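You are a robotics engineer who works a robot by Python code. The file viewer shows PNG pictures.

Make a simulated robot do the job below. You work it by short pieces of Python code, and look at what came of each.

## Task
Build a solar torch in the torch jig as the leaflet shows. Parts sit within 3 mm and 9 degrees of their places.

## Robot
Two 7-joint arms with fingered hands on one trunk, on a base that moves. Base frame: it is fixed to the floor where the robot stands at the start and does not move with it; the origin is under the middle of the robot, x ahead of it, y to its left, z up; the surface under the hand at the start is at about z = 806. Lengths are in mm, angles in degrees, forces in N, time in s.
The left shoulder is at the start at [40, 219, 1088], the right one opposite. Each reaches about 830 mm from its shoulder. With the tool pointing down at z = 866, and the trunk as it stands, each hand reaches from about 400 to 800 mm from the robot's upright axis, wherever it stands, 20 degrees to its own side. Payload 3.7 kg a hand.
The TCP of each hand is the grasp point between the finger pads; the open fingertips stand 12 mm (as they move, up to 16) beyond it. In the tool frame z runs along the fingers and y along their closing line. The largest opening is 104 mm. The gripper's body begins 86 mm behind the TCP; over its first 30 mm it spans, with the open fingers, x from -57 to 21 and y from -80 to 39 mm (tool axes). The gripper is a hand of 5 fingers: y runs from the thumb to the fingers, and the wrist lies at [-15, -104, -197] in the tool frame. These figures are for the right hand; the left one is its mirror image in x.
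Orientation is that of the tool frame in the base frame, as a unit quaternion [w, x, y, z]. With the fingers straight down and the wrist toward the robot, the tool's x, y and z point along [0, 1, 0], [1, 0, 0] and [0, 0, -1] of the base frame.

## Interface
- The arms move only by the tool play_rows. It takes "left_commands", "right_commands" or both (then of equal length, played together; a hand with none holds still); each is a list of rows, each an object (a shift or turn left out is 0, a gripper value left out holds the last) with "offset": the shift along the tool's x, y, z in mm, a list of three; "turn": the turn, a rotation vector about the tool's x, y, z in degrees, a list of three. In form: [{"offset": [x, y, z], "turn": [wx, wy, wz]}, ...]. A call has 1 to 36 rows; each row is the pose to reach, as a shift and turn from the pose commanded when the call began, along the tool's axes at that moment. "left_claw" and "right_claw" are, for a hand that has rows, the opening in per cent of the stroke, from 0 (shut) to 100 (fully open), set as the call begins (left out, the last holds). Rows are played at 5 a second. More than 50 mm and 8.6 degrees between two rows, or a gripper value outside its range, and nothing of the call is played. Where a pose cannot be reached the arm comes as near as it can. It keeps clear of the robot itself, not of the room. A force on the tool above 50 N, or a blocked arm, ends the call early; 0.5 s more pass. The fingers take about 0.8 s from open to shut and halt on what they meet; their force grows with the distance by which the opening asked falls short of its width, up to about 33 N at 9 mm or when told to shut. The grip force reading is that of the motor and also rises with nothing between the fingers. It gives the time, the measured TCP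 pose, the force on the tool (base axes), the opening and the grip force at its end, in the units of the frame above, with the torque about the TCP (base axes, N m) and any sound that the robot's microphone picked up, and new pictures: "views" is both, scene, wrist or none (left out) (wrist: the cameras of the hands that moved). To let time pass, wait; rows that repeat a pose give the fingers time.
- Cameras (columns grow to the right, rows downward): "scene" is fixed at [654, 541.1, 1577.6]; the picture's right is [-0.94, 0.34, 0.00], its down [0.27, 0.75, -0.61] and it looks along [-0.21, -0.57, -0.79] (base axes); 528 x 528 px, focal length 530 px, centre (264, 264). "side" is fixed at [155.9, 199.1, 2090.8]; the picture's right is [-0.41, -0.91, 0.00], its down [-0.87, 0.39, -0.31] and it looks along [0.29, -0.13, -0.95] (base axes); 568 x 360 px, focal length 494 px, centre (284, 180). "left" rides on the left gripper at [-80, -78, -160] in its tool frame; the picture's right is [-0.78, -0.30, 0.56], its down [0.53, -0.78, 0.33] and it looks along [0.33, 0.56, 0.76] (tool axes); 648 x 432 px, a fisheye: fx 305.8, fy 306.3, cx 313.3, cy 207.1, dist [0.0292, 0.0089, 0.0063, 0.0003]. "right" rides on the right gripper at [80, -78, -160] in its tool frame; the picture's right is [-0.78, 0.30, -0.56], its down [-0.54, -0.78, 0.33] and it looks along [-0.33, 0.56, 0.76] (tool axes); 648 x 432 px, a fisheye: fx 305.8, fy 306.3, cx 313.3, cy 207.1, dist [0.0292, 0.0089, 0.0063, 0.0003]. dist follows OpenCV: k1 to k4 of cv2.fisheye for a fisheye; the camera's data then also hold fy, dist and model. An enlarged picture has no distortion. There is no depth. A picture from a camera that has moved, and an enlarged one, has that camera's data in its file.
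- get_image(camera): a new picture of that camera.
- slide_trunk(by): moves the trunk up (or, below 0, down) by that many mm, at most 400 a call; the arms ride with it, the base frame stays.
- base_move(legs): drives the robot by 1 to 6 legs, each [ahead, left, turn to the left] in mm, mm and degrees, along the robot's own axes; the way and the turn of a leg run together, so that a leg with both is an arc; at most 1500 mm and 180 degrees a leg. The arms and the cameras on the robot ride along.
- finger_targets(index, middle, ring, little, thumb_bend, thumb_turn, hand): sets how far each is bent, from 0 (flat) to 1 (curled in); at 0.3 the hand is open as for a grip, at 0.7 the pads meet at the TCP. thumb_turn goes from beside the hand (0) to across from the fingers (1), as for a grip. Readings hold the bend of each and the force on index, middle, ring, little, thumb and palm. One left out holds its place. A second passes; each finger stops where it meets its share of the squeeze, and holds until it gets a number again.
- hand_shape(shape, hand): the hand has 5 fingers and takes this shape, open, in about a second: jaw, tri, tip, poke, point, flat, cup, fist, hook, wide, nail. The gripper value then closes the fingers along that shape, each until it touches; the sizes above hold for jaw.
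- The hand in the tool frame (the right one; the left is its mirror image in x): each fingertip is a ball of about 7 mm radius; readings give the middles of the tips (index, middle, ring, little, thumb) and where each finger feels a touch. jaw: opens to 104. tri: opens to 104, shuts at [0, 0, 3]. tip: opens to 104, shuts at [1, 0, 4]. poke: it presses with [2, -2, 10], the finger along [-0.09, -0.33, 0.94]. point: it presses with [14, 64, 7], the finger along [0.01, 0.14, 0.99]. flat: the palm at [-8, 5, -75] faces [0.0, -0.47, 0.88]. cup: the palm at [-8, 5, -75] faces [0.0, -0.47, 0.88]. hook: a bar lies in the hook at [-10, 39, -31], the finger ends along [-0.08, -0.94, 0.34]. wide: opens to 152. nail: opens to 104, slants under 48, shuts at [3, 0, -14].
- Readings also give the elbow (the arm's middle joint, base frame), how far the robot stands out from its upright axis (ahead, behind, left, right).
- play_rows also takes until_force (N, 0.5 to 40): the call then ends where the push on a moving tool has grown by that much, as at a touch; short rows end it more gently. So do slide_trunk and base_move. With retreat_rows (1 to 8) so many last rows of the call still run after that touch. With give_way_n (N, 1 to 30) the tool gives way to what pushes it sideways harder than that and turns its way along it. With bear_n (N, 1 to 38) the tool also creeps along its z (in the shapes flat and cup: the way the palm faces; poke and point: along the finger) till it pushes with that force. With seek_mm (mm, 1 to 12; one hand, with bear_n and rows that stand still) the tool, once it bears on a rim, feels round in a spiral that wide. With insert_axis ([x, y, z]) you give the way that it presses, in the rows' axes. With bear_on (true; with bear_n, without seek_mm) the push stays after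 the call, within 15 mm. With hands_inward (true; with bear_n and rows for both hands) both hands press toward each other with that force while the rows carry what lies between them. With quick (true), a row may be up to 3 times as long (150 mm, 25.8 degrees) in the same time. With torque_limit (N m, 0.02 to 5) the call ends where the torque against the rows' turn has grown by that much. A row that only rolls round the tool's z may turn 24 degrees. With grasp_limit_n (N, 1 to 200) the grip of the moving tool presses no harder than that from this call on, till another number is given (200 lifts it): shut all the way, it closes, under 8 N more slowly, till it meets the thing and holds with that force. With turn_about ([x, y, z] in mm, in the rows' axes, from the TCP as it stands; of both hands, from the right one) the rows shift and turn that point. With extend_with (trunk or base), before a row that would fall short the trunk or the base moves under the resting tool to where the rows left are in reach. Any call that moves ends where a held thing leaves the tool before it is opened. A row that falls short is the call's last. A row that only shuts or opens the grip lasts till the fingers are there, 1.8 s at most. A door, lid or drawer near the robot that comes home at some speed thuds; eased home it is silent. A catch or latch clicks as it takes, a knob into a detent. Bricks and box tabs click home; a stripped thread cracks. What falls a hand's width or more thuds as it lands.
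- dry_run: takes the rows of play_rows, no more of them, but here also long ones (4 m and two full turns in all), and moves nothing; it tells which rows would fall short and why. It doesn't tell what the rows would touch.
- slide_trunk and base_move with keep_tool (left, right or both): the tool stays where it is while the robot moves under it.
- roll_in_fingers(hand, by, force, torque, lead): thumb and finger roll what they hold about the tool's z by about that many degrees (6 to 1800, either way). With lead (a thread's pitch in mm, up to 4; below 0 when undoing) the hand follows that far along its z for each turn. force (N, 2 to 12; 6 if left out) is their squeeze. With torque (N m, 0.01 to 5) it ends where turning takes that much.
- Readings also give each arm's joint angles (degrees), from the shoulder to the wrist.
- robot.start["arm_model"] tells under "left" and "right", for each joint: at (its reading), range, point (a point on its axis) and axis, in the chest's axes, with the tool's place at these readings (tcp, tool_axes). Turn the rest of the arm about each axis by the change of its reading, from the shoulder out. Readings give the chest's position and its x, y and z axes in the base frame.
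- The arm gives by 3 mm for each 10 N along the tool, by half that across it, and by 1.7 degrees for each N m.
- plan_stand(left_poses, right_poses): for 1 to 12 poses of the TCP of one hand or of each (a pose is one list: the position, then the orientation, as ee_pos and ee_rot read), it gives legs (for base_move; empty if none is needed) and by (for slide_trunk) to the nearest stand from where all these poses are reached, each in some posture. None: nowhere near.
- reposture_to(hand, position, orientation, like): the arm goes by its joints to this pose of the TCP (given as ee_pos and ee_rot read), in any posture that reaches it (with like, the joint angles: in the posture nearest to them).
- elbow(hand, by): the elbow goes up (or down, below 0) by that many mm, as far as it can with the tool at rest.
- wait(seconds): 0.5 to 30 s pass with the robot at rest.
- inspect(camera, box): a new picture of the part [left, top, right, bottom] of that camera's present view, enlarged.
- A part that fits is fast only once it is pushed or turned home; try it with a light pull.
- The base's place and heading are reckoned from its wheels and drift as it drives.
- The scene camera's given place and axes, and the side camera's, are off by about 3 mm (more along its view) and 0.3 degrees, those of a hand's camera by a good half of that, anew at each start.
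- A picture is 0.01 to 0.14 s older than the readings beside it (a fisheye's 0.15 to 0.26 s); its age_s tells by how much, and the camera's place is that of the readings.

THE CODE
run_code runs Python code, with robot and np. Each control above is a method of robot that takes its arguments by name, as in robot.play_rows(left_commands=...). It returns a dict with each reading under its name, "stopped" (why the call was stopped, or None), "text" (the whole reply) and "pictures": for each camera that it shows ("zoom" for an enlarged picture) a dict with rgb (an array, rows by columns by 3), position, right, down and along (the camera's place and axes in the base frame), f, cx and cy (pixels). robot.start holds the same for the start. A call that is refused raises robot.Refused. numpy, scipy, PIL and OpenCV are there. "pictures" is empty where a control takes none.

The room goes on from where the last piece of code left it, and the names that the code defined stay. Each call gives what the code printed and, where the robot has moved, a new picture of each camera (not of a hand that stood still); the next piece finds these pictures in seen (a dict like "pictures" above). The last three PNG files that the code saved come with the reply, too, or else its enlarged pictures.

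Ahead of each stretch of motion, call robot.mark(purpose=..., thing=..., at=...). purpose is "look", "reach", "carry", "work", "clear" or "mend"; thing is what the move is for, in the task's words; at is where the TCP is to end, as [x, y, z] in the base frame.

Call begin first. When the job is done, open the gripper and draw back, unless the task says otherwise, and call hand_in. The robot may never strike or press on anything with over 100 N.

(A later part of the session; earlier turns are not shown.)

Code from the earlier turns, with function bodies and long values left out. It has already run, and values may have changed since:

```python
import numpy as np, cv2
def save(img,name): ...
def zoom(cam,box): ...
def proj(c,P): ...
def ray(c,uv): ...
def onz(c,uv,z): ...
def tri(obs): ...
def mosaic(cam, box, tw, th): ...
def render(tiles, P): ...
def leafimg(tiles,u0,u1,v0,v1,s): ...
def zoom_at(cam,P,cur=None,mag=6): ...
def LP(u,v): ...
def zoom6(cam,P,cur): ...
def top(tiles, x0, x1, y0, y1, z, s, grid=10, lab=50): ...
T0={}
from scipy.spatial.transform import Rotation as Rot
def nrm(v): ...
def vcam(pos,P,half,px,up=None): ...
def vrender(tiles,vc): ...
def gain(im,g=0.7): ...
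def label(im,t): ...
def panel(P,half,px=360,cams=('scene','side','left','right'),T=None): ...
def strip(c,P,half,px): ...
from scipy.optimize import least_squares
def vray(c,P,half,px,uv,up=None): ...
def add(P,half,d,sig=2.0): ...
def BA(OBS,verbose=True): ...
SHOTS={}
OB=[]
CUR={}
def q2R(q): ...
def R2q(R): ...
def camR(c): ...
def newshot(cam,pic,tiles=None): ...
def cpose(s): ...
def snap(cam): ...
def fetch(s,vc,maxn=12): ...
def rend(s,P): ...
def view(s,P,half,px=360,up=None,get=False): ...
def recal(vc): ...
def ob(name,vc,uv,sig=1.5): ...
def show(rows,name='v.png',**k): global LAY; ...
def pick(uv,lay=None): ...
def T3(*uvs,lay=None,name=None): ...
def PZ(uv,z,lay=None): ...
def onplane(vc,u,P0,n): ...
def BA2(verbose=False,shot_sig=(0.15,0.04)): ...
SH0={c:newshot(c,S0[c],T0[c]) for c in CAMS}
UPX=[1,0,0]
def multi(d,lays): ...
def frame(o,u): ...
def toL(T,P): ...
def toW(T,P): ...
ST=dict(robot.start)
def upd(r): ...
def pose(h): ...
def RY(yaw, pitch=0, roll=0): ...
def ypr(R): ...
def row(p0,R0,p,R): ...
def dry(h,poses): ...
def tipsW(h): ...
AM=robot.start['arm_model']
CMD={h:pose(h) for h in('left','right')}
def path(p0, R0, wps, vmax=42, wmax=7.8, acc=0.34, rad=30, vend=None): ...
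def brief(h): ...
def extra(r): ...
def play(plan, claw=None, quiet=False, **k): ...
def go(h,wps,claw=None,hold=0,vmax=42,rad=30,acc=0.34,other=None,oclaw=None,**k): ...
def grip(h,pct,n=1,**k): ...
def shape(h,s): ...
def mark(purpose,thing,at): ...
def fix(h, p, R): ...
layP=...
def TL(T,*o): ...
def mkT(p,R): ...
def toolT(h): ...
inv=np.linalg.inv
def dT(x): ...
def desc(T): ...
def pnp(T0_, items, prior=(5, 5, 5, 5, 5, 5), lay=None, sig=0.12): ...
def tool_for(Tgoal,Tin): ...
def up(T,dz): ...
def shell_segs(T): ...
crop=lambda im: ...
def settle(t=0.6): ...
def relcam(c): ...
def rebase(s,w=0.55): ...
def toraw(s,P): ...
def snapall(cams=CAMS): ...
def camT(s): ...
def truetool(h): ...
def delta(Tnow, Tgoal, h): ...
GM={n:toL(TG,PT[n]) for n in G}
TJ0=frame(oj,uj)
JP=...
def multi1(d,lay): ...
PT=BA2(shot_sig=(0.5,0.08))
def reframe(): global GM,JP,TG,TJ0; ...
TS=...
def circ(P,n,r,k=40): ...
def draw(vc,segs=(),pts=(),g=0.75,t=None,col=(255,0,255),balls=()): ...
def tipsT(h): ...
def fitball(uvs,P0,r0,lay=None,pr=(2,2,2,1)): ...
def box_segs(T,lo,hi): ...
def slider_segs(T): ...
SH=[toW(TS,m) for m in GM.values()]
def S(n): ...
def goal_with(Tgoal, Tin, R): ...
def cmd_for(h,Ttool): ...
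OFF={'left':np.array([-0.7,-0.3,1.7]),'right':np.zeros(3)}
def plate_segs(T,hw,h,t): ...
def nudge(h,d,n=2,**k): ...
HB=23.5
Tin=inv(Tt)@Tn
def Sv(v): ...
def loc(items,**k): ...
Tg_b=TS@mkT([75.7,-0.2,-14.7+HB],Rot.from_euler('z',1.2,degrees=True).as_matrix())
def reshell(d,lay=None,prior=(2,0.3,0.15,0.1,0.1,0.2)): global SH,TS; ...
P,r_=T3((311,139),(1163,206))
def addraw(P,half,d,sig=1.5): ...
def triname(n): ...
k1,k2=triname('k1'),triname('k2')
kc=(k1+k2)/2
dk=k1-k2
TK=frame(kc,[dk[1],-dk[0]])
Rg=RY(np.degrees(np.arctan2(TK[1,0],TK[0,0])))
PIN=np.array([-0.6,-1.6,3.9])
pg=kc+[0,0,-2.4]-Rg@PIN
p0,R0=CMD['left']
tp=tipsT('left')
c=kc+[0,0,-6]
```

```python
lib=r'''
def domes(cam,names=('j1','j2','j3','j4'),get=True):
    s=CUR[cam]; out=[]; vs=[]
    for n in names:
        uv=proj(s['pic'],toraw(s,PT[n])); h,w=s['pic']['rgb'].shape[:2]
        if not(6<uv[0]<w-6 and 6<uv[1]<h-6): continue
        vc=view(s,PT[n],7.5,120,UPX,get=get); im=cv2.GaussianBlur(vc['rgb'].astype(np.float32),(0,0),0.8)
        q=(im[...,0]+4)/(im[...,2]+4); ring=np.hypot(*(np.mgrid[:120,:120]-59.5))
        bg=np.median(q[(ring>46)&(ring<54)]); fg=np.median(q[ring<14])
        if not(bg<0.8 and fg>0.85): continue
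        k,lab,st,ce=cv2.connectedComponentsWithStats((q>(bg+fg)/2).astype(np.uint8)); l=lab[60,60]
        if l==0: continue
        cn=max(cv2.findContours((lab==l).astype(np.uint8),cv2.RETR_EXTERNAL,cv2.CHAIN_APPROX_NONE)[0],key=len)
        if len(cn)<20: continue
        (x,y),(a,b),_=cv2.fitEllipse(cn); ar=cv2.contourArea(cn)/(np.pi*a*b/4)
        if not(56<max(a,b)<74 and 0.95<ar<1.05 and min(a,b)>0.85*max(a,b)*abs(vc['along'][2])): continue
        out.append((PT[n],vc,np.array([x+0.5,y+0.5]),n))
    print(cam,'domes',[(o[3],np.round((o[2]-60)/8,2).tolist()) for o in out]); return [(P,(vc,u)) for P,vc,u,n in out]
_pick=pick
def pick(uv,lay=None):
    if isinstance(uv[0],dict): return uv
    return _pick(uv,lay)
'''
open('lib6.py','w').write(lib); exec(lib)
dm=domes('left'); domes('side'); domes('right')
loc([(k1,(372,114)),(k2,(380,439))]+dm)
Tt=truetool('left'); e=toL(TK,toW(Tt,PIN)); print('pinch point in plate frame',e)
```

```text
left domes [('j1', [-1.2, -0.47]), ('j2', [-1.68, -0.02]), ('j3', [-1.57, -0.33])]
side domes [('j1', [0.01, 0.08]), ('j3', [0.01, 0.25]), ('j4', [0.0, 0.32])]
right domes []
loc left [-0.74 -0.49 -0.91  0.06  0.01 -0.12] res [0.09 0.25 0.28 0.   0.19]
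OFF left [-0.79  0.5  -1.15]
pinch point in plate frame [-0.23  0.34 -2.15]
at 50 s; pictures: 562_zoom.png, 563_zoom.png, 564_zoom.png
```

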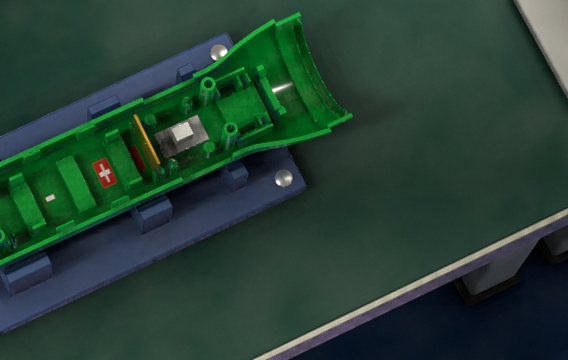

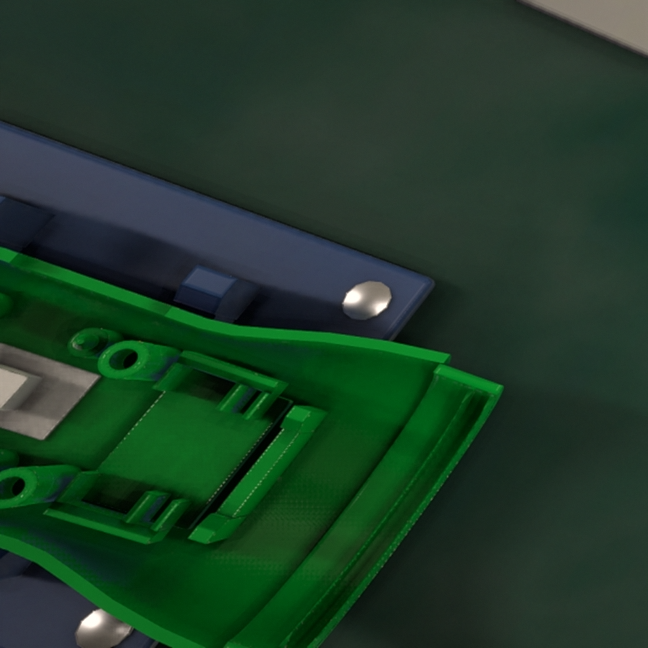

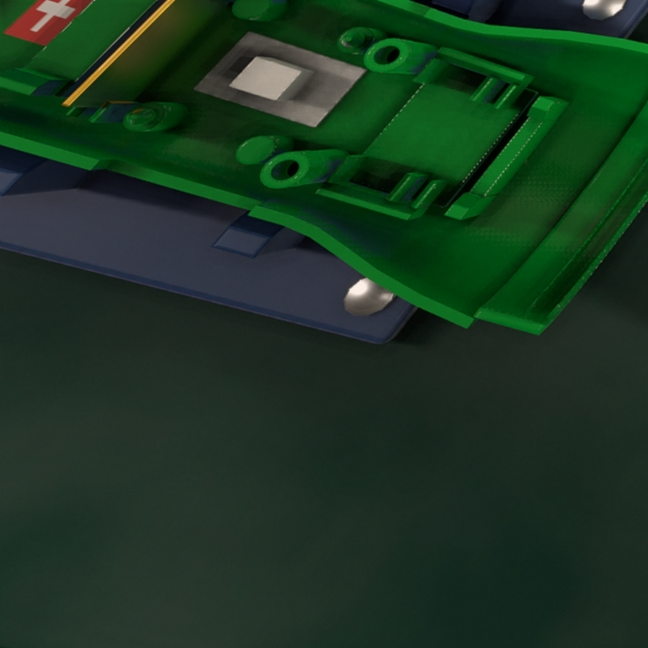

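```python
s_=open('lib6.py').read().replace("if not(bg<0.8 and fg>0.85): continue","if not(bg<0.97 and fg>bg+0.17): continue").replace("_pick=pick\n","")
s_=s_[:s_.index('def pick')]; open('lib6.py','w').write(s_); exec(s_)
nudge('left',[0,0,-0.0],n=0) if 0 else None
r=grip('left',0,grasp_limit_n=6); print(ST['left_fingertips'])
snapall(['left']); tp=tipsT('left')
lay=show([[view('left',c,22,(700,600),UPX,get=True)]],'v.png',g=0.6,pts=[k1,k2],balls=[(tp[0],7),(tp[4],8)])
```

```text
left p=[564.2 219.7 832. ] ypr=[-88.62  -0.11  -0.12] F=[-0.2  0.7  0.1] gap=0.1 grip=5.7 ff=[2.6, 0.1, 0.0, 0.1, 2.4, 0.0] err [-0.69  0.94 -2.28]
  t 50.7 stopped: None | left_mean force: [0.02, -0.33, 0.09] | left_touch: [[-1.7, -1.2, 4.5], -, -, -, [0.4, -2.0, 2.8]] | right_mean force: [0.17, 0.02, 0.04] | left joints allow a turn about the tool's z of: [40.0, -230.0]
[[-2.0, 4.2, 5.0], [8.9, -3.2, -48.5], [25.0, -6.7, -55.8], [35.8, -9.2, -62.8], [-0.2, -8.1, 2.8]]
at 51 s; pictures: scene, left, side, v.png
```

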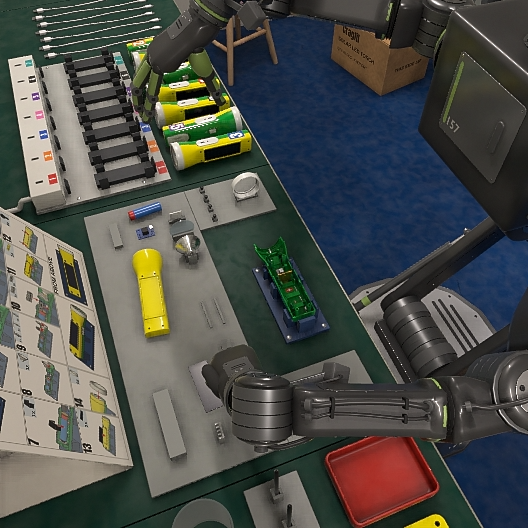

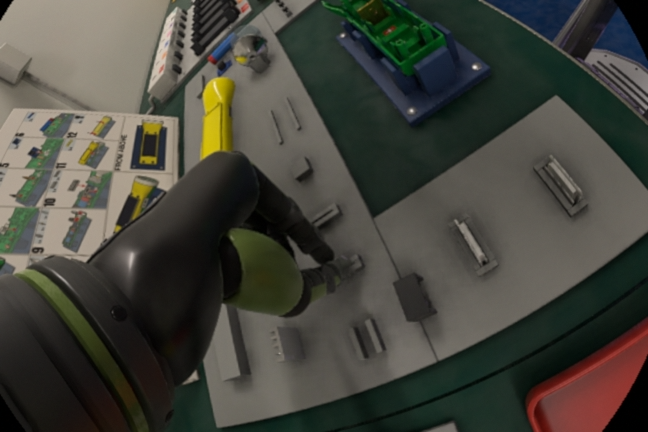

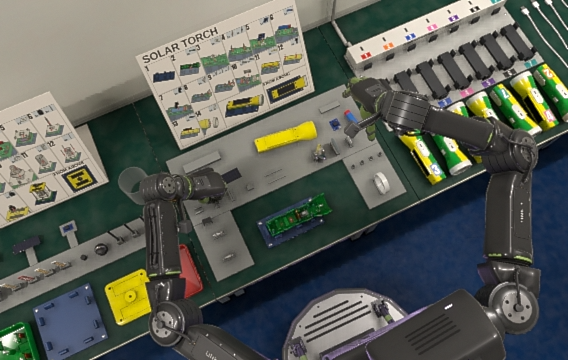

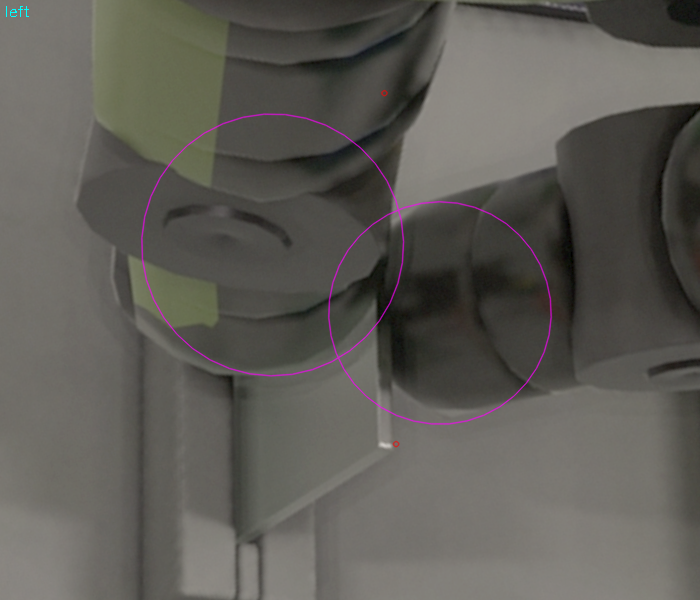

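```python
Rin=Tin[:3,:3].copy(); Tb_in=inv(mkT([0,0,0],RY(-88.97)))@mkT([0,0,0],TS[:3,:3]@Rot.from_rotvec([0.3,-2,-5.0],degrees=True).as_matrix())
Tin=mkT([-0.9,-1.3,1.7],Tb_in[:3,:3])
Tg_k=TS@mkT([5.4,0,9.6],np.eye(3))
p1,R1=tool_for(up(Tg_k,24),Tin); p1=p1-OFF['left']; print(ypr(R1))
mark('carry','spring contact',p1-[0,0,17])
p0,R0=CMD['left']
r=go('left',[(p0+[0,0,14],R0,6),(p0+[0,0,75],R0,25),(p1+[0,0,32],R1),(p1,R1,10)],rad=[4,25,22],hold=2)
snapall(); dm=domes('left'); loc(dm); Tp=truetool('left')@Tin; print(ST['left_fingertips'])
RIB=[toW(TS,(u_,v_,-0.8)) for u_ in(3.7,7.1) for v_ in(-14,-10,10,14)]
c=toW(TS,[7,0,14])
lay=show([[view('left',c,27,700,UPX,get=True),view('scene',c,25,700,UPX,get=True)],[view('right',c,27,(700,500),UPX,get=True),view('side',c,27,(700,500),UPX,get=True)]],'v.png',g=0.65,pts=SH+JP+RIB+[toW(Tp,(0,a*11.85,b)) for a in(-1,1) for b in(0,-HB)])
```

```text
[-83.97   1.99  -0.21]
left p=[434.  108.6 878.9] ypr=[-84.05   1.85  -0.36] F=[-0.9 -0.3  2.3] gap=0.1 grip=6.1 ff=[5.2, 0.0, 0.0, 0.1, 5.1, 0.0] err [ 0.49  0.21 -0.27]
  t 53.9 stopped: None | left_mean force: [-0.48, -0.48, 2.76] | left_touch: [[-1.4, -0.7, 4.3], -, -, -, [-1.2, -2.4, 3.8]] | right_mean force: [0.43, -0.09, -0.1] | left joints allow a turn about the tool's z of: [150.0, -180.0]
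left domes [('j1', [-0.88, -0.43]), ('j3', [-1.08, -0.3])]
loc left [ 0.02 -0.66  0.43  0.05 -0.01 -0.07] res [0.08 0.1 ]
OFF left [ 0.66 -0.45 -0.52]
[[-2.0, 4.2, 5.0], [7.5, -2.0, -58.7], [25.1, -4.9, -65.9], [37.3, -6.3, -70.4], [-1.2, -8.1, 3.1]]
at 54 s; pictures: scene, left, side, v.png
```

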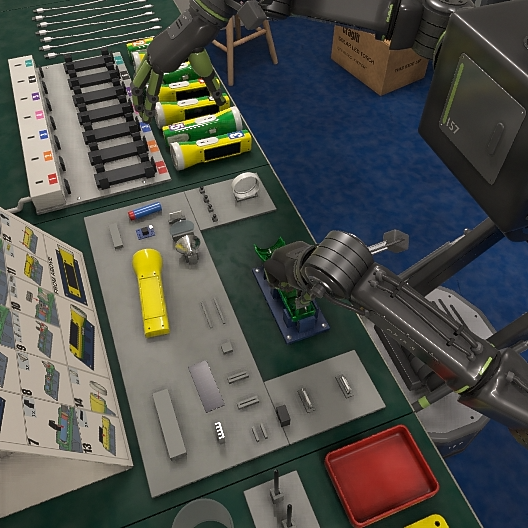

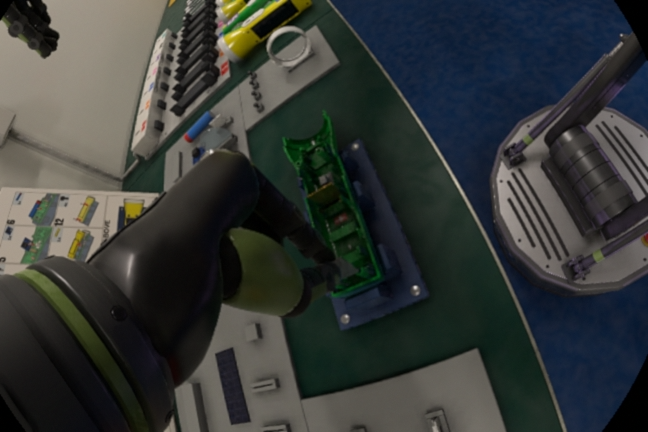

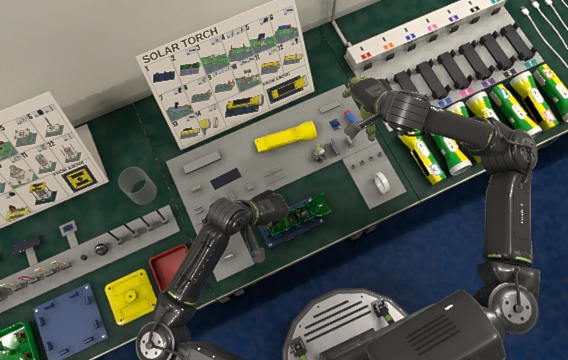

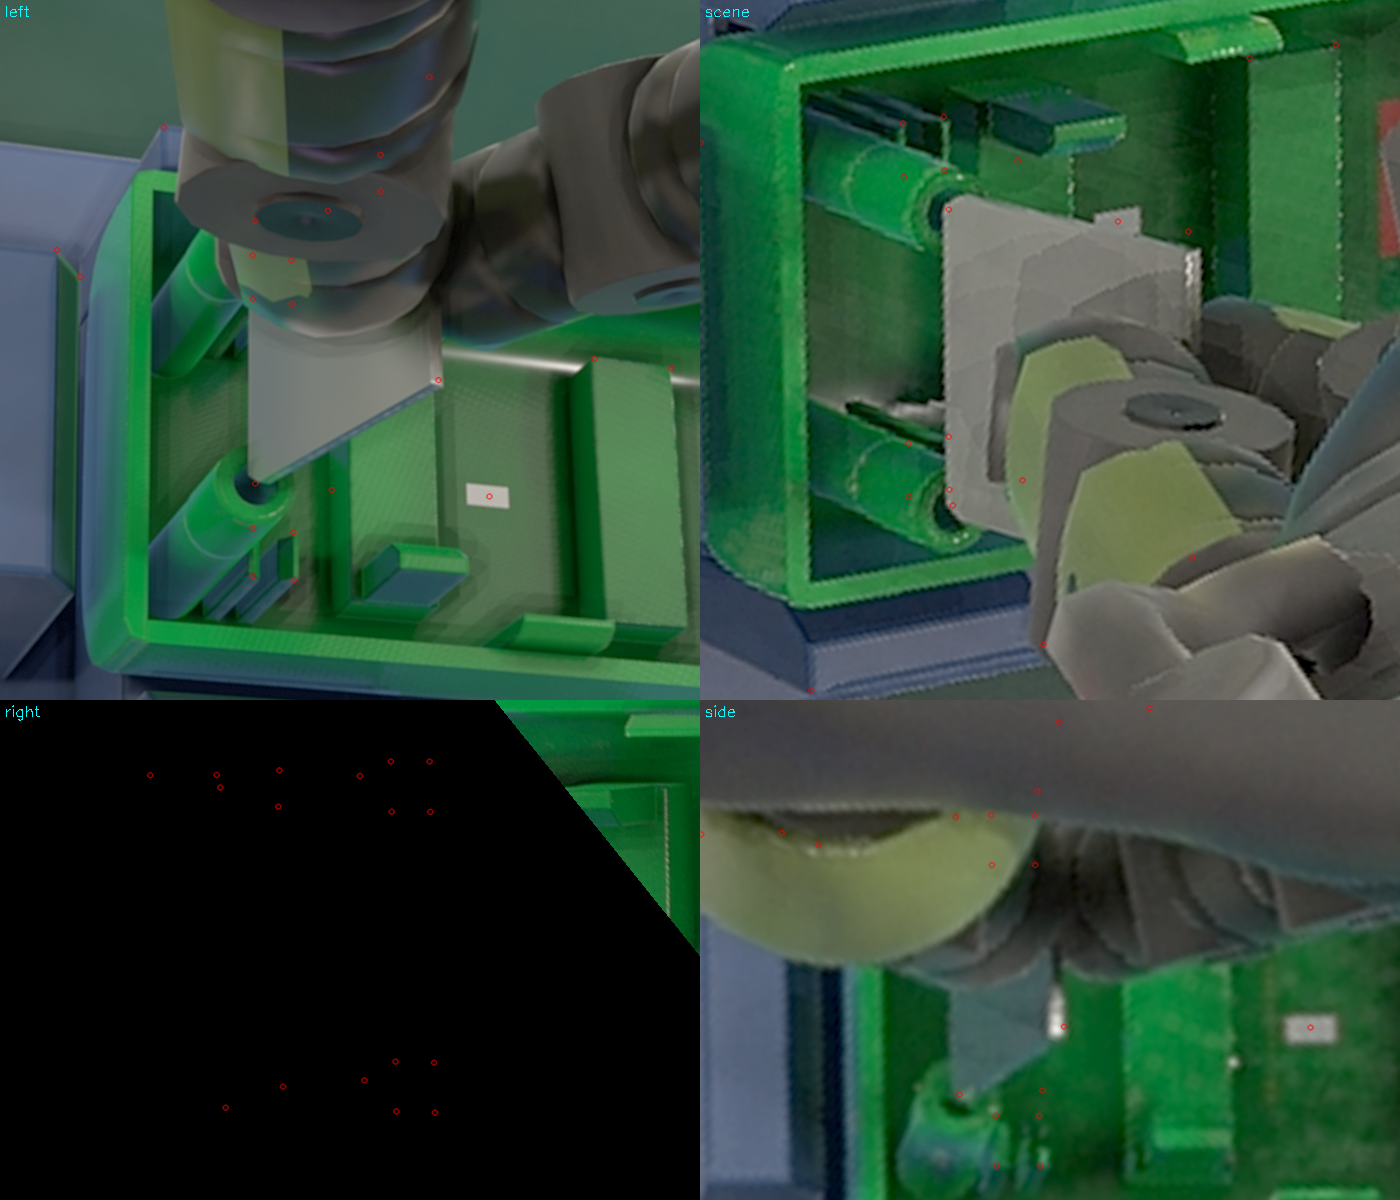

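```python
Tn=pnp(Tp,[((0,-11.85,0),(436,385)),((0,-11.85,-HB),(256,481)),((0,11.85,0),(1193,251)),((-0.5,11.85,-HB),(947,200)),((-0.5,-11.85,-HB),(947,510)),((0,-11.85,0),(1057,1037)),((0,-11.85,-HB),(957,1103))],prior=(3,3,3,10,15,10))
print(desc(inv(TS)@Tn),toL(TS,toW(Tn,[(0,-11.85,-HB),(0,11.85,-HB)])).ravel()); Tin=inv(truetool('left'))@Tn; print(Tin[:3,3])
mark('mend','spring contact',CMD['left'][0]+[0,0,4])
nudge('left',Sv([0.5,0,4]),n=2)
snapall(['left','scene','side']); dm=domes('left'); loc(dm); Tp=truetool('left')@Tin; c=toW(TS,[5,0,24])
lay=show([[view('left',c,20,(460,560),UPX,get=True),view('scene',c,17,(460,560),UPX,get=True),view('side',c,17,(460,560),UPX,get=True)]],'v.png',g=0.65,pts=SH+[toW(Tp,(0,a*11.85,b)) for a in(-1,1) for b in(0,-HB)])
```

```text
pnp d [-0.6  -1.04  1.32  0.33 15.23 -0.16] sd [0.11 0.07 0.19 0.35 0.29 0.44] res [0.12 0.23 0.07 0.4  0.43 0.03 0.5 ]
p=[ 5.8   0.48 35.53] rot=[ 0.18 15.02 -0.18] [ -0.33 -11.29  12.81  -0.25  12.41  12.87]
[-1.89 -2.03  0.41]
left p=[434.7 107.6 881.3] ypr=[-84.05   1.85  -0.36] F=[-0.5  0.2 -0.4] gap=0.1 grip=5.8 ff=[4.7, 0.1, 0.0, 0.0, 4.5, 0.0] err [ 1.19 -0.29 -1.87]
  t 54.7 stopped: None | left_touch: [[-1.6, -1.1, 4.3], -, -, -, [-0.8, -1.5, 3.8]] | left joints allow a turn about the tool's z of: [150.0, -180.0]
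left domes [('j1', [-0.04, -0.6]), ('j3', [-0.21, -0.13]), ('j4', [0.17, -0.1])]
loc left [ 0.24  0.06  0.65  0.01  0.02 -0.07] res [0.17 0.14 0.01]
OFF left [ 0.99 -0.82 -2.83]
at 55 s; pictures: scene, side, v.png
```

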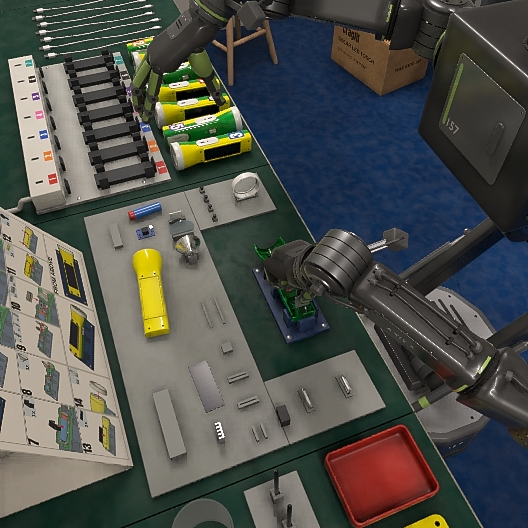

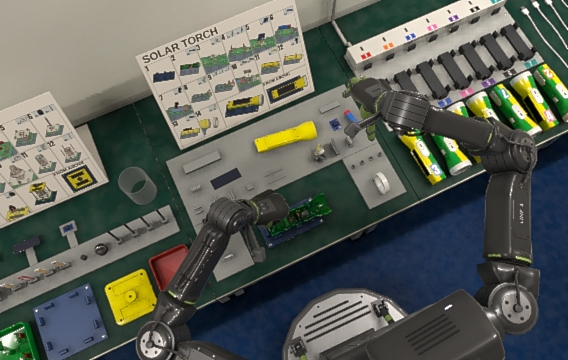

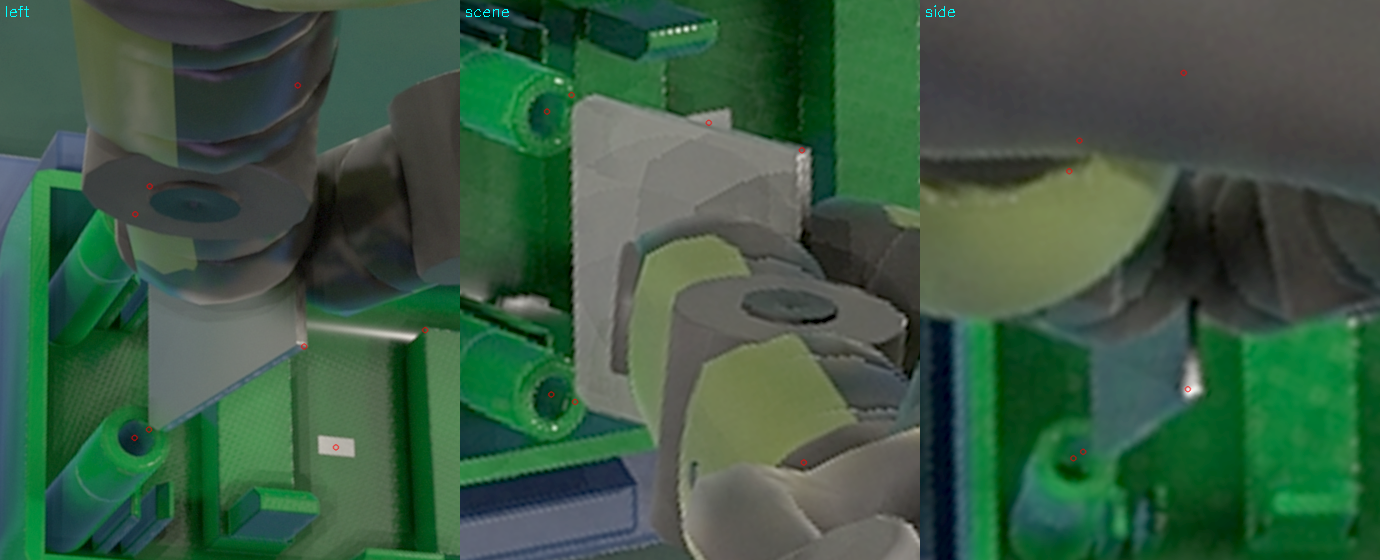

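```python
Tn=pnp(Tp,[((0,-11.85,0),(301,346)),((0,-11.85,-HB),(156,434)),((0,11.85,0),(804,152)),((-0.3,11.85,-HB),(576,93)),((-0.3,-11.85,-HB),(579,402)),((0,-11.85,0),(1192,395)),((0,-11.85,-HB),(1100,458))],prior=(3,3,3,5,5,5))
print(desc(inv(TS)@Tn),toL(TS,toW(Tn,[(0,-11.85,-HB),(0,11.85,-HB)])).ravel()); Tin=inv(truetool('left'))@Tn
Tg_k=TS@mkT([5.4,0,9.6],np.eye(3))
pa,Ra=delta(Tn,up(Tg_k,27.5)@mkT([0.6,0,0],np.eye(3)),'left'); pb,Rb=delta(Tn,up(Tg_k,15)@mkT([0.3,0,0],np.eye(3)),'left'); print(pa-CMD['left'][0],ypr(Ra))
mark('carry','spring contact',pb-[0,0,8])
p0,R0=CMD['left']
rows=path(p0,R0,[(pa,Ra)],wmax=4.5)+path(pa,Ra,[(pb,Rb,4)])
r=play({'left':rows+rows[-1:]*2},until_force=2.5)
snapall(['left','scene','side']); dm=domes('left'); loc(dm); Tp=truetool('left')@Tin; c=toW(TS,[5,0,8])
lay=show([[view('left',c,22,(700,760),UPX,get=True),view('scene',c,20,(700,760),UPX,get=True)],[view('side',toW(TS,[5,-9,8]),20,(700,400),UPX,get=True)]],'v.png',g=0.65,pts=SH+RIB+[toW(Tp,(0,a*11.85,b)) for a in(-1,1) for b in(0,-HB)])
```

```text
pnp d [ 0.35 -0.19 -0.38 -0.02 -2.07 -0.46] sd [0.15 0.08 0.15 0.25 0.35 0.44] res [0.46 0.16 0.15 0.13 0.06 0.23 0.34]
p=[ 6.92  0.61 36.77] rot=[ 0.06 12.98 -0.63] [  1.51 -11.19  13.88   1.77  12.51  13.87]
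[-0.52  1.13  0.66] [-83.28 -10.92  -1.5 ]
left p=[432.1 109.9 868.4] ypr=[-83.54 -10.73  -1.29] F=[-0.3  0.6 -0.2] gap=0.1 grip=6.3 ff=[4.8, 0.1, 0.0, 0.0, 4.5, 0.0] err [-0.88  0.58 -2.94]
  t 57.5 stopped: None | left_mean force: [-0.06, -0.25, -0.13] | left_touch: [[-0.7, -1.9, 4.0], -, -, -, [-0.5, -2.8, 4.5]] | right_mean force: [-0.11, -0.41, -0.07] | left joints allow a turn about the tool's z of: [150.0, -180.0]
left domes [('j1', [-1.28, -0.21]), ('j4', [-1.4, -0.36])]
loc left [-0.13 -0.87  0.14  0.1  -0.03 -0.04] res [0.02 0.02]
OFF left [-0.74 -0.78 -2.23]
at 58 s; pictures: scene, left, side, v.png
```

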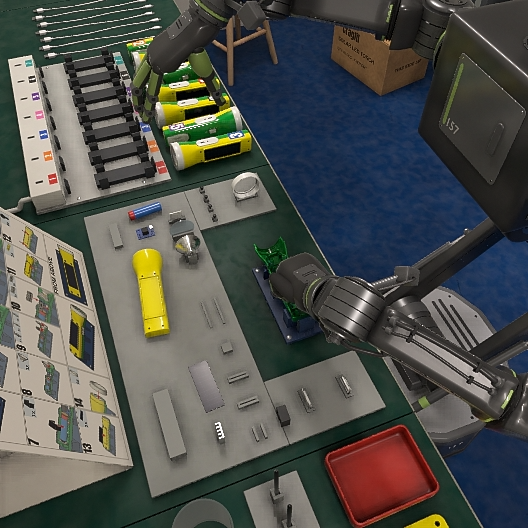

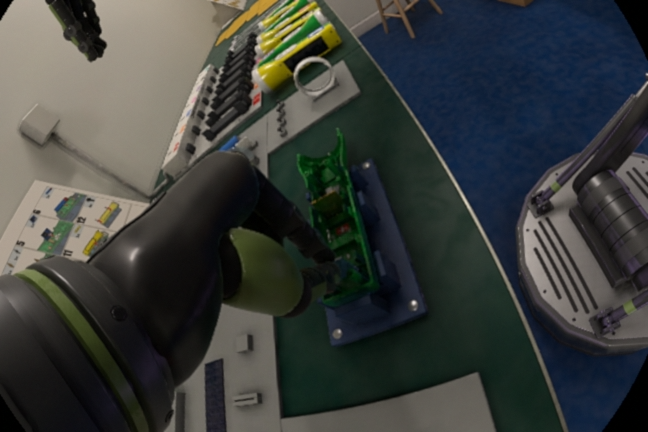

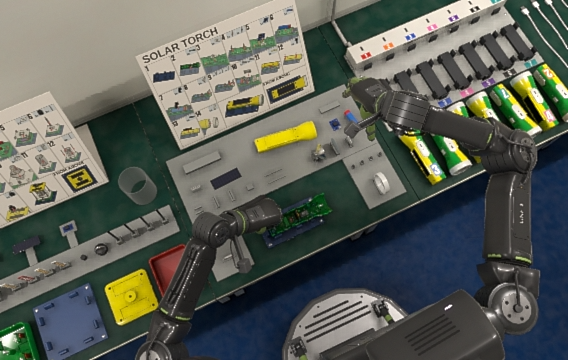

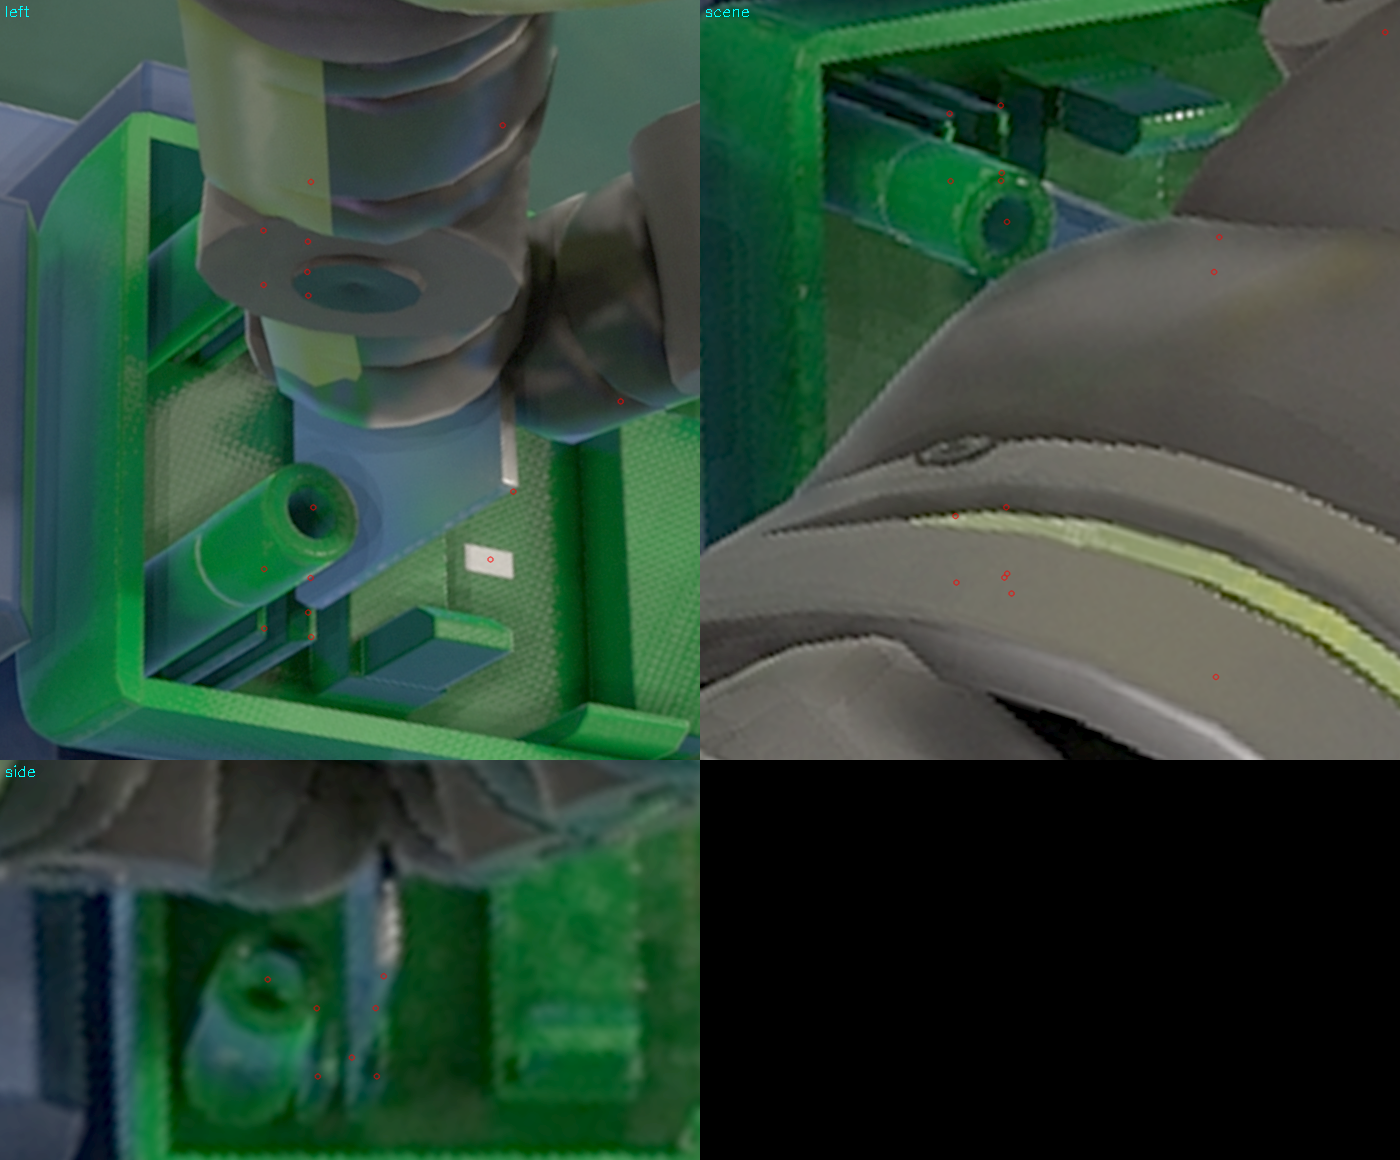

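```python
Tn=pnp(Tp,[((0,-11.85,0),(509,485)),((0,-11.85,-HB),(304,604)),((0,-11.85,0),(390,968))],prior=(1,1,0.7,1,2,0.7))
print(desc(inv(TS)@Tn),toL(TS,toW(Tn,[(0,-11.85,-HB),(0,11.85,-HB)])).ravel())
e=toL(TS,toW(Tn,[0,0,-HB])); Tin=inv(truetool('left'))@Tn
print('thumb',toL(TS,tipsT('left')[4]))
p0,R0=CMD['left']; p1=p0+Sv([5.4-e[0],-0.3*e[1],0]); dz=e[2]+13.9
mark('work','spring contact',p1-[0,0,dz])
rows=[(p1,R0)]+path(p1,R0,[(p1+[0,0,-5],R0,1.3),(p1+[0,0,-dz-0.5],R0,2.5)],rad=0.3)
r=play({'left':rows+rows[-1:]},until_force=2.5); print('went',pose('left')[0]-p0-OFF['left'])
snapall(['left']); dm=domes('left'); loc(dm); Tp=truetool('left')@Tin
lay=show([[view('left',c,22,(700,700),UPX,get=True)]],'v.png',g=0.65,pts=SH+RIB+[toW(Tp,(0,a*11.85,b)) for a in(-1,1) for b in(0,-HB)]); print(desc(inv(TS)@Tp))
```

```text
pnp d [ 0.34  0.7  -0.76  0.38  0.4   0.03] sd [0.19 0.13 0.29 0.37 0.44 0.69] res [0.09 0.   0.09]
p=[ 5.98 -0.96 24.44] rot=[ 0.68  0.66 -0.13] [  5.68 -12.53   0.8    5.74  11.17   1.08]
thumb [-0.19 -1.41 21.8 ]
left p=[432.5 110.5 854.6] ypr=[-83.54 -10.73  -1.29] F=[-0.4  0.8  1.8] gap=0.1 grip=6.0 ff=[5.2, 0.1, 0.0, 0.0, 5.4, 0.0] err [-0.68  0.87 -1.4 ]
  t 59.9 stopped: None | left_touch: [[-1.1, -0.5, 2.2], -, -, -, [-0.9, -2.4, 4.0]] | left joints allow a turn about the tool's z of: [150.0, -180.0]
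went [  0.26   1.96 -14.5 ]
left domes [('j1', [0.2, -0.62]), ('j4', [-0.05, -0.31])]
loc left [ 0.4  -0.03 -0.15  0.01 -0.   -0.12] res [0.07 0.05]
OFF left [-0.73  0.65 -1.27]
p=[ 4.22 -0.78 10.07] rot=[ 0.6   0.72 -0.05]
at 60 s; pictures: scene, left, side, v.png
```

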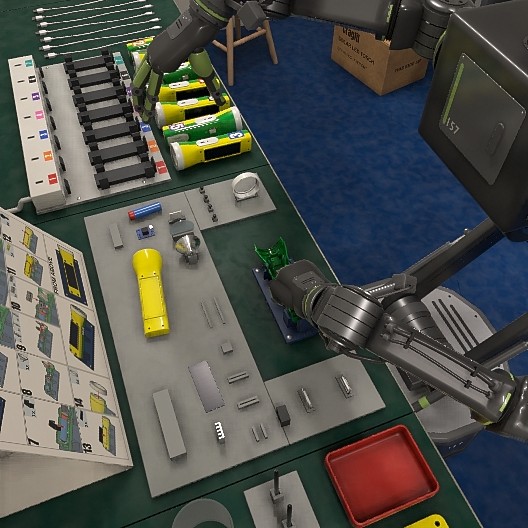

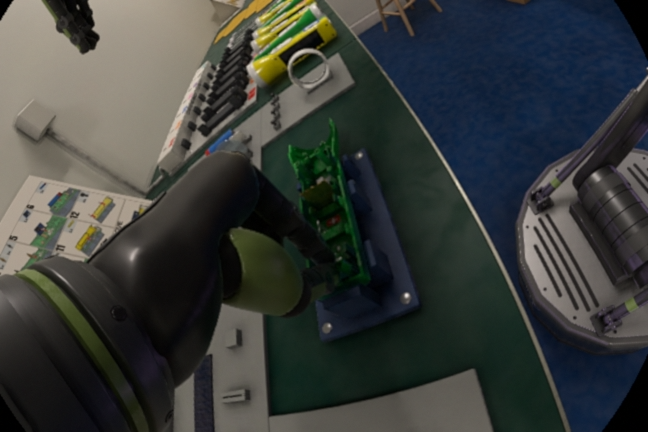

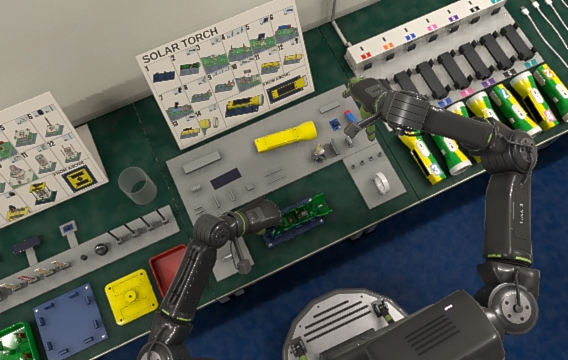

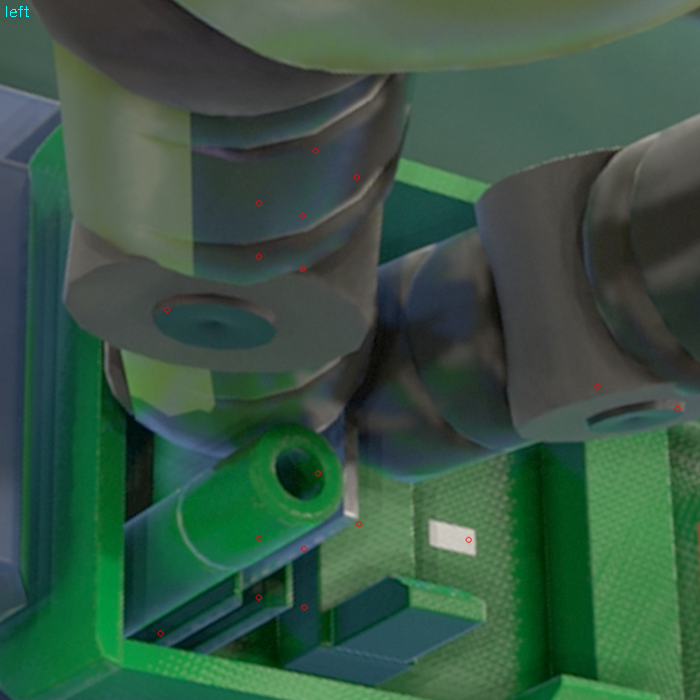

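```python
p0,R0=CMD['left']
mark('clear','spring contact',p0+[0,0,45])
grip('left',7,n=2)
CLP=(PT['c1']+PT['c2']+PT['c3']+PT['c4'])/4
mark('reach','black clip',[510,245,905])
r=go('left',[(p0+[0,0,22],R0,8),(p0+[0,0,55],R0,25),([510,245,905],RY(-92))],rad=[5,25],hold=1)
lib=r'''
def chestT(): return mkT(ST['chest position'],np.array(ST['chest axes']).T)
def fk(h,q,allp=False):
    m=AM[h]; T=np.eye(4); P=[]
    for i in range(7):
        R=Rot.from_rotvec(nrm(m['axis'][i])*np.radians(q[i]-m['at'][i])).as_matrix(); p=np.array(m['point'][i]); P.append(toW(T,p)); T=T@mkT(p-R@p,R)
    C=chestT(); Tt=C@T@mkT(m['tcp'],np.array(m['tool_axes']).T)
    return (Tt,toW(C,np.array(P))) if allp else Tt
def ik(h,p,R,q0):
    lo,hi=np.array(AM[h]['range']).T
    def f(q):
        T=fk(h,q); return np.r_[T[:3,3]-p,3*Rot.from_matrix(T[:3,:3]@R.T).as_rotvec(degrees=True),0.02*(q-q0)]
    s=least_squares(f,np.clip(q0,lo+1,hi-1),bounds=(lo,hi)); return s.x,np.linalg.norm(s.fun[:6])
'''
open('lib7.py','w').write(lib); exec(lib)
qn=np.array(ST['right_joint angles']); print(qn,fk('right',qn)[:3,3])
qa,e=ik('right',np.array([600,-172,960.]),RY(0),np.array([80,35,-58,80,55,-85,40.])); print(qa,e)
for t in np.linspace(0,1,7): print(fk('right',qn+(qa-qn)*t)[:3,3])
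for p,y in [((635,-172,815),0),((622,-218,815),96),((432,24,850),0),((432,75,850),0),((567,-100,850),90),((432,-30,870),90),((420,-205,850),0)]: print(p,y,*ik('right',np.array(p,float),RY(y),qa))
snapall(); dm=domes('left'); loc(dm); c=toW(TS,[50,0,0])
lay=show([[view('scene',c,70,(1300,560),UPX,get=True)],[view('side',c,70,(1300,480),UPX,get=True)]],'v.png',g=0.65,pts=SH+JP)
```

```text
left p=[433.4 109.5 854. ] ypr=[-83.54 -10.73  -1.29] F=[ 0.6 -1.4  1.6] gap=9.2 grip=0.0 ff=[0.0, 0.0, 0.1, 0.1, 2.3, 0.0] err [ 0.22 -0.13 -2.  ]
  t 61.6 stopped: None | left_mean force: [-0.05, -0.86, 1.16] | left_touch: [-, -, -, -, [-3.0, -16.0, 9.2]] | right_mean force: [0.02, 0.0, 0.07] | left joints allow a turn about the tool's z of: [150.0, -180.0]
left p=[509.5 246.7 904.3] ypr=[-92.18  -0.12  -0.23] F=[-0.3  0.   0.9] gap=6.1 grip=0.0 ff=[0.0, 0.0, 0.0, 0.0, 0.1, 0.1] err [-0.5  1.7 -0.7]
  t 64.1 stopped: None | left joints allow a turn about the tool's z of: [110.0, -240.0]
[  94.1   34.5  -59.7   96.9 -115.8  102.1 -127.7] [ 534.22 -153.01 1080.66]
[ 78.49  34.28 -60.2   89.59  51.72 -87.62  45.51] 0.0027665205678043224
[ 534.22 -153.01 1080.66]
[ 499.02   -1.64 1124.96]
[ 488.88   46.66 1255.18]
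[ 570.25  -17.36 1339.08]
[ 677.54 -112.75 1275.35]
[ 698.17 -165.32 1106.94]
[ 600. -172.  960.]
(635, -172, 815) 0 [ 66.29  30.99 -65.68  78.48  42.37 -69.32  45.07] 0.0031944930972711326
(622, -218, 815) 96 [  79.65   11.73  -39.31    7.89   76.72  -92.64 -102.98] 6.058507756662275
(432, 24, 850) 0 [  64.88   12.93  -74.    113.09   31.66 -106.36   81.72] 0.011256488412507273
(432, 75, 850) 0 [  66.33    3.97  -75.95  104.95   30.68 -106.43   83.37] 0.01110738602487752
(567, -100, 850) 90 [ 65.53  20.71 -46.67  61.83  84.98 -87.59 -59.3 ] 0.028636622179576736
(432, -30, 870) 90 [ 60.5   29.3  -54.75 101.7   85.04 -80.16 -28.18] 0.017160617842835693
(420, -205, 850) 0 [ 58.17  59.49 -64.1  133.37  42.69 -85.09  67.96] 0.012053311125854036
left domes [('j1', [-1.21, -0.57]), ('j3', [-1.61, -0.01])]
loc left [-0.08 -0.96  0.88  0.06 -0.02 -0.14] res [0.22 0.23]
OFF left [-0.81 -0.15 -1.24]
at 64 s; pictures: scene, left, side, v.png
```

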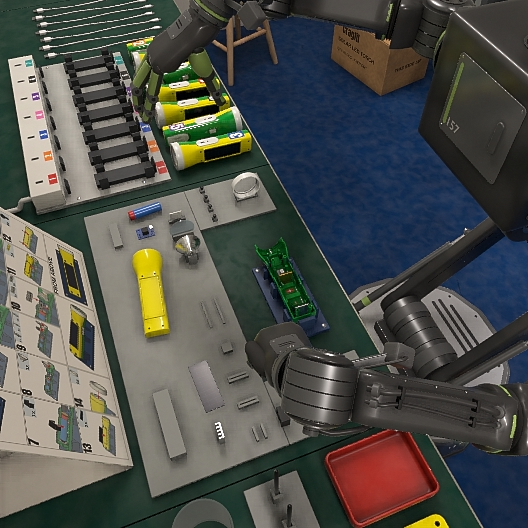

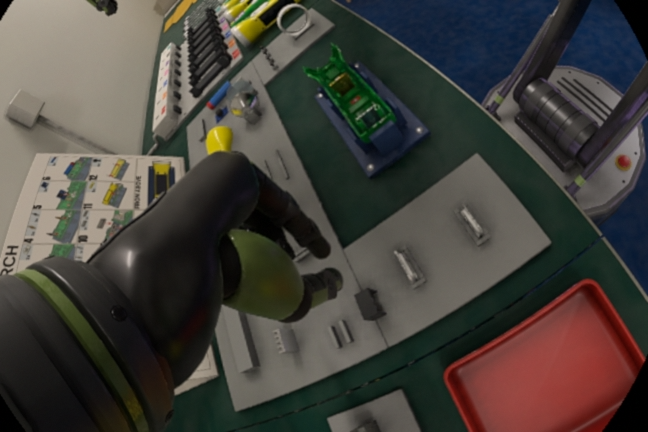

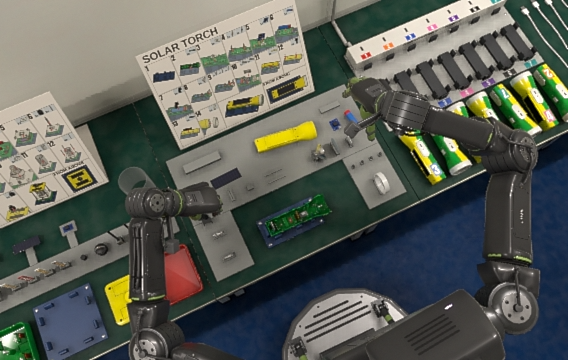

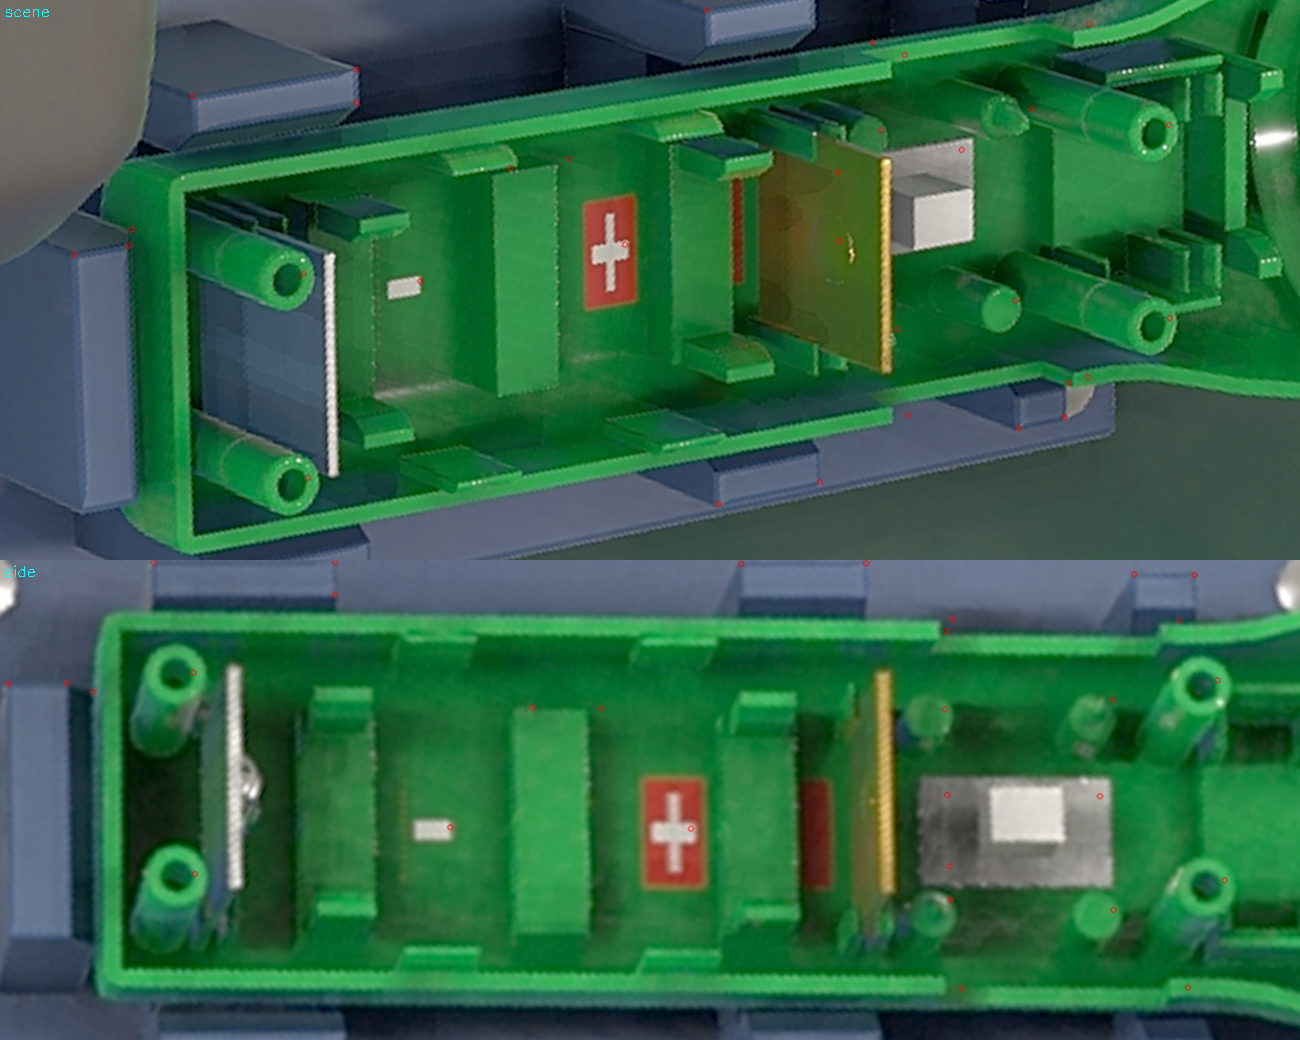

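```python
reshell(dict(rf=[(287,281),(177,675)],rn=[(292,486),(178,877)],minus=[(404,287),(433,830)],plus=[(610,252),(673,832)],ff=[(1154,133),(1202,684)],fn=[(1155,327),(1207,883)],postn=[(1000,308),(1097,915)],postf=[(928,715)]),prior=(3,0.5,0.15,0.1,0.1,0.3))
for a,b in [((330,256),(234,664)),((334,476),(235,888)),((886,160),(883,671)),((887,373),(887,892))]: P,r_=T3(a,b); print(toL(TS,P),r_)
pc_=(PT['p2']+PT['p3'])/2; du=PT['p2']-PT['p1']; dv=PT['p1']-PT['p3']; TP=frame(pc_,nrm(du)+nrm([dv[1],-dv[0],0])); print(desc(TP),np.linalg.norm(du),np.linalg.norm(dv))
yp=np.degrees(np.arctan2(TP[1,1],TP[0,1]))
mark('reach','circuit board',pc_+[0,0,11])
shape('right','tip')
pa=np.array([615,-172,935.]); qa,e=ik('right',pa,RY(yp),qa)
try:
    r=upd(robot.reposture_to(hand='right',position=pa.tolist(),orientation=R2q(RY(yp)),like=qa.tolist())); print(brief('right'),ST['right_joint angles'],r['stopped'],extra(r),r['time_s'])
    CMD['right']=(pa,RY(yp))
except robot.Refused as e: print('refused',e)
```

```text
pnp d [-1.92 -0.36  0.02  0.02  0.03 -0.11] sd [0.04 0.06 0.09 0.09 0.06 0.04] res [0.12 0.15 0.16 0.13 0.13 0.1  0.08 0.1  0.13 0.23 0.19 0.28 0.11 0.1  0.12]
shell in jig p=[ 0.86  0.48 16.92] rot=[ 0.21 -0.02 -0.54]
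[ 6.16 12.46 10.48] [0.24 0.24]
[  6.32 -11.61   9.75] [0.01 0.01]
[76.   12.52 10.1 ] [0.2 0.2]
[ 76.14 -11.52   9.8 ] [0.06 0.06]
p=[ 637.67 -171.95  808.28] rot=[ -0.     0.   -88.58] 25.973366833478362 31.88867903340744
right tip [[0.8, 57.7, 2.6], [-9.5, -3.2, -46.7], [-24.9, -7.2, -52.0], [-37.3, -8.9, -56.7], [0.4, -58.8, 2.3]] 103.2 None
right p=[ 614.8 -170.8  934.5] ypr=[ 1.3   0.08 -0.08] F=[ 0.3 -0.2  0.7] gap=103.9 grip=0.1 ff=[0.1, 0.0, 0.0, 0.0, 0.0, 0.0] [75.3, 33.1, -58.8, 86.7, 49.6, -84.7, 42.1] None  70.6
at 71 s; pictures: scene, right, side
```

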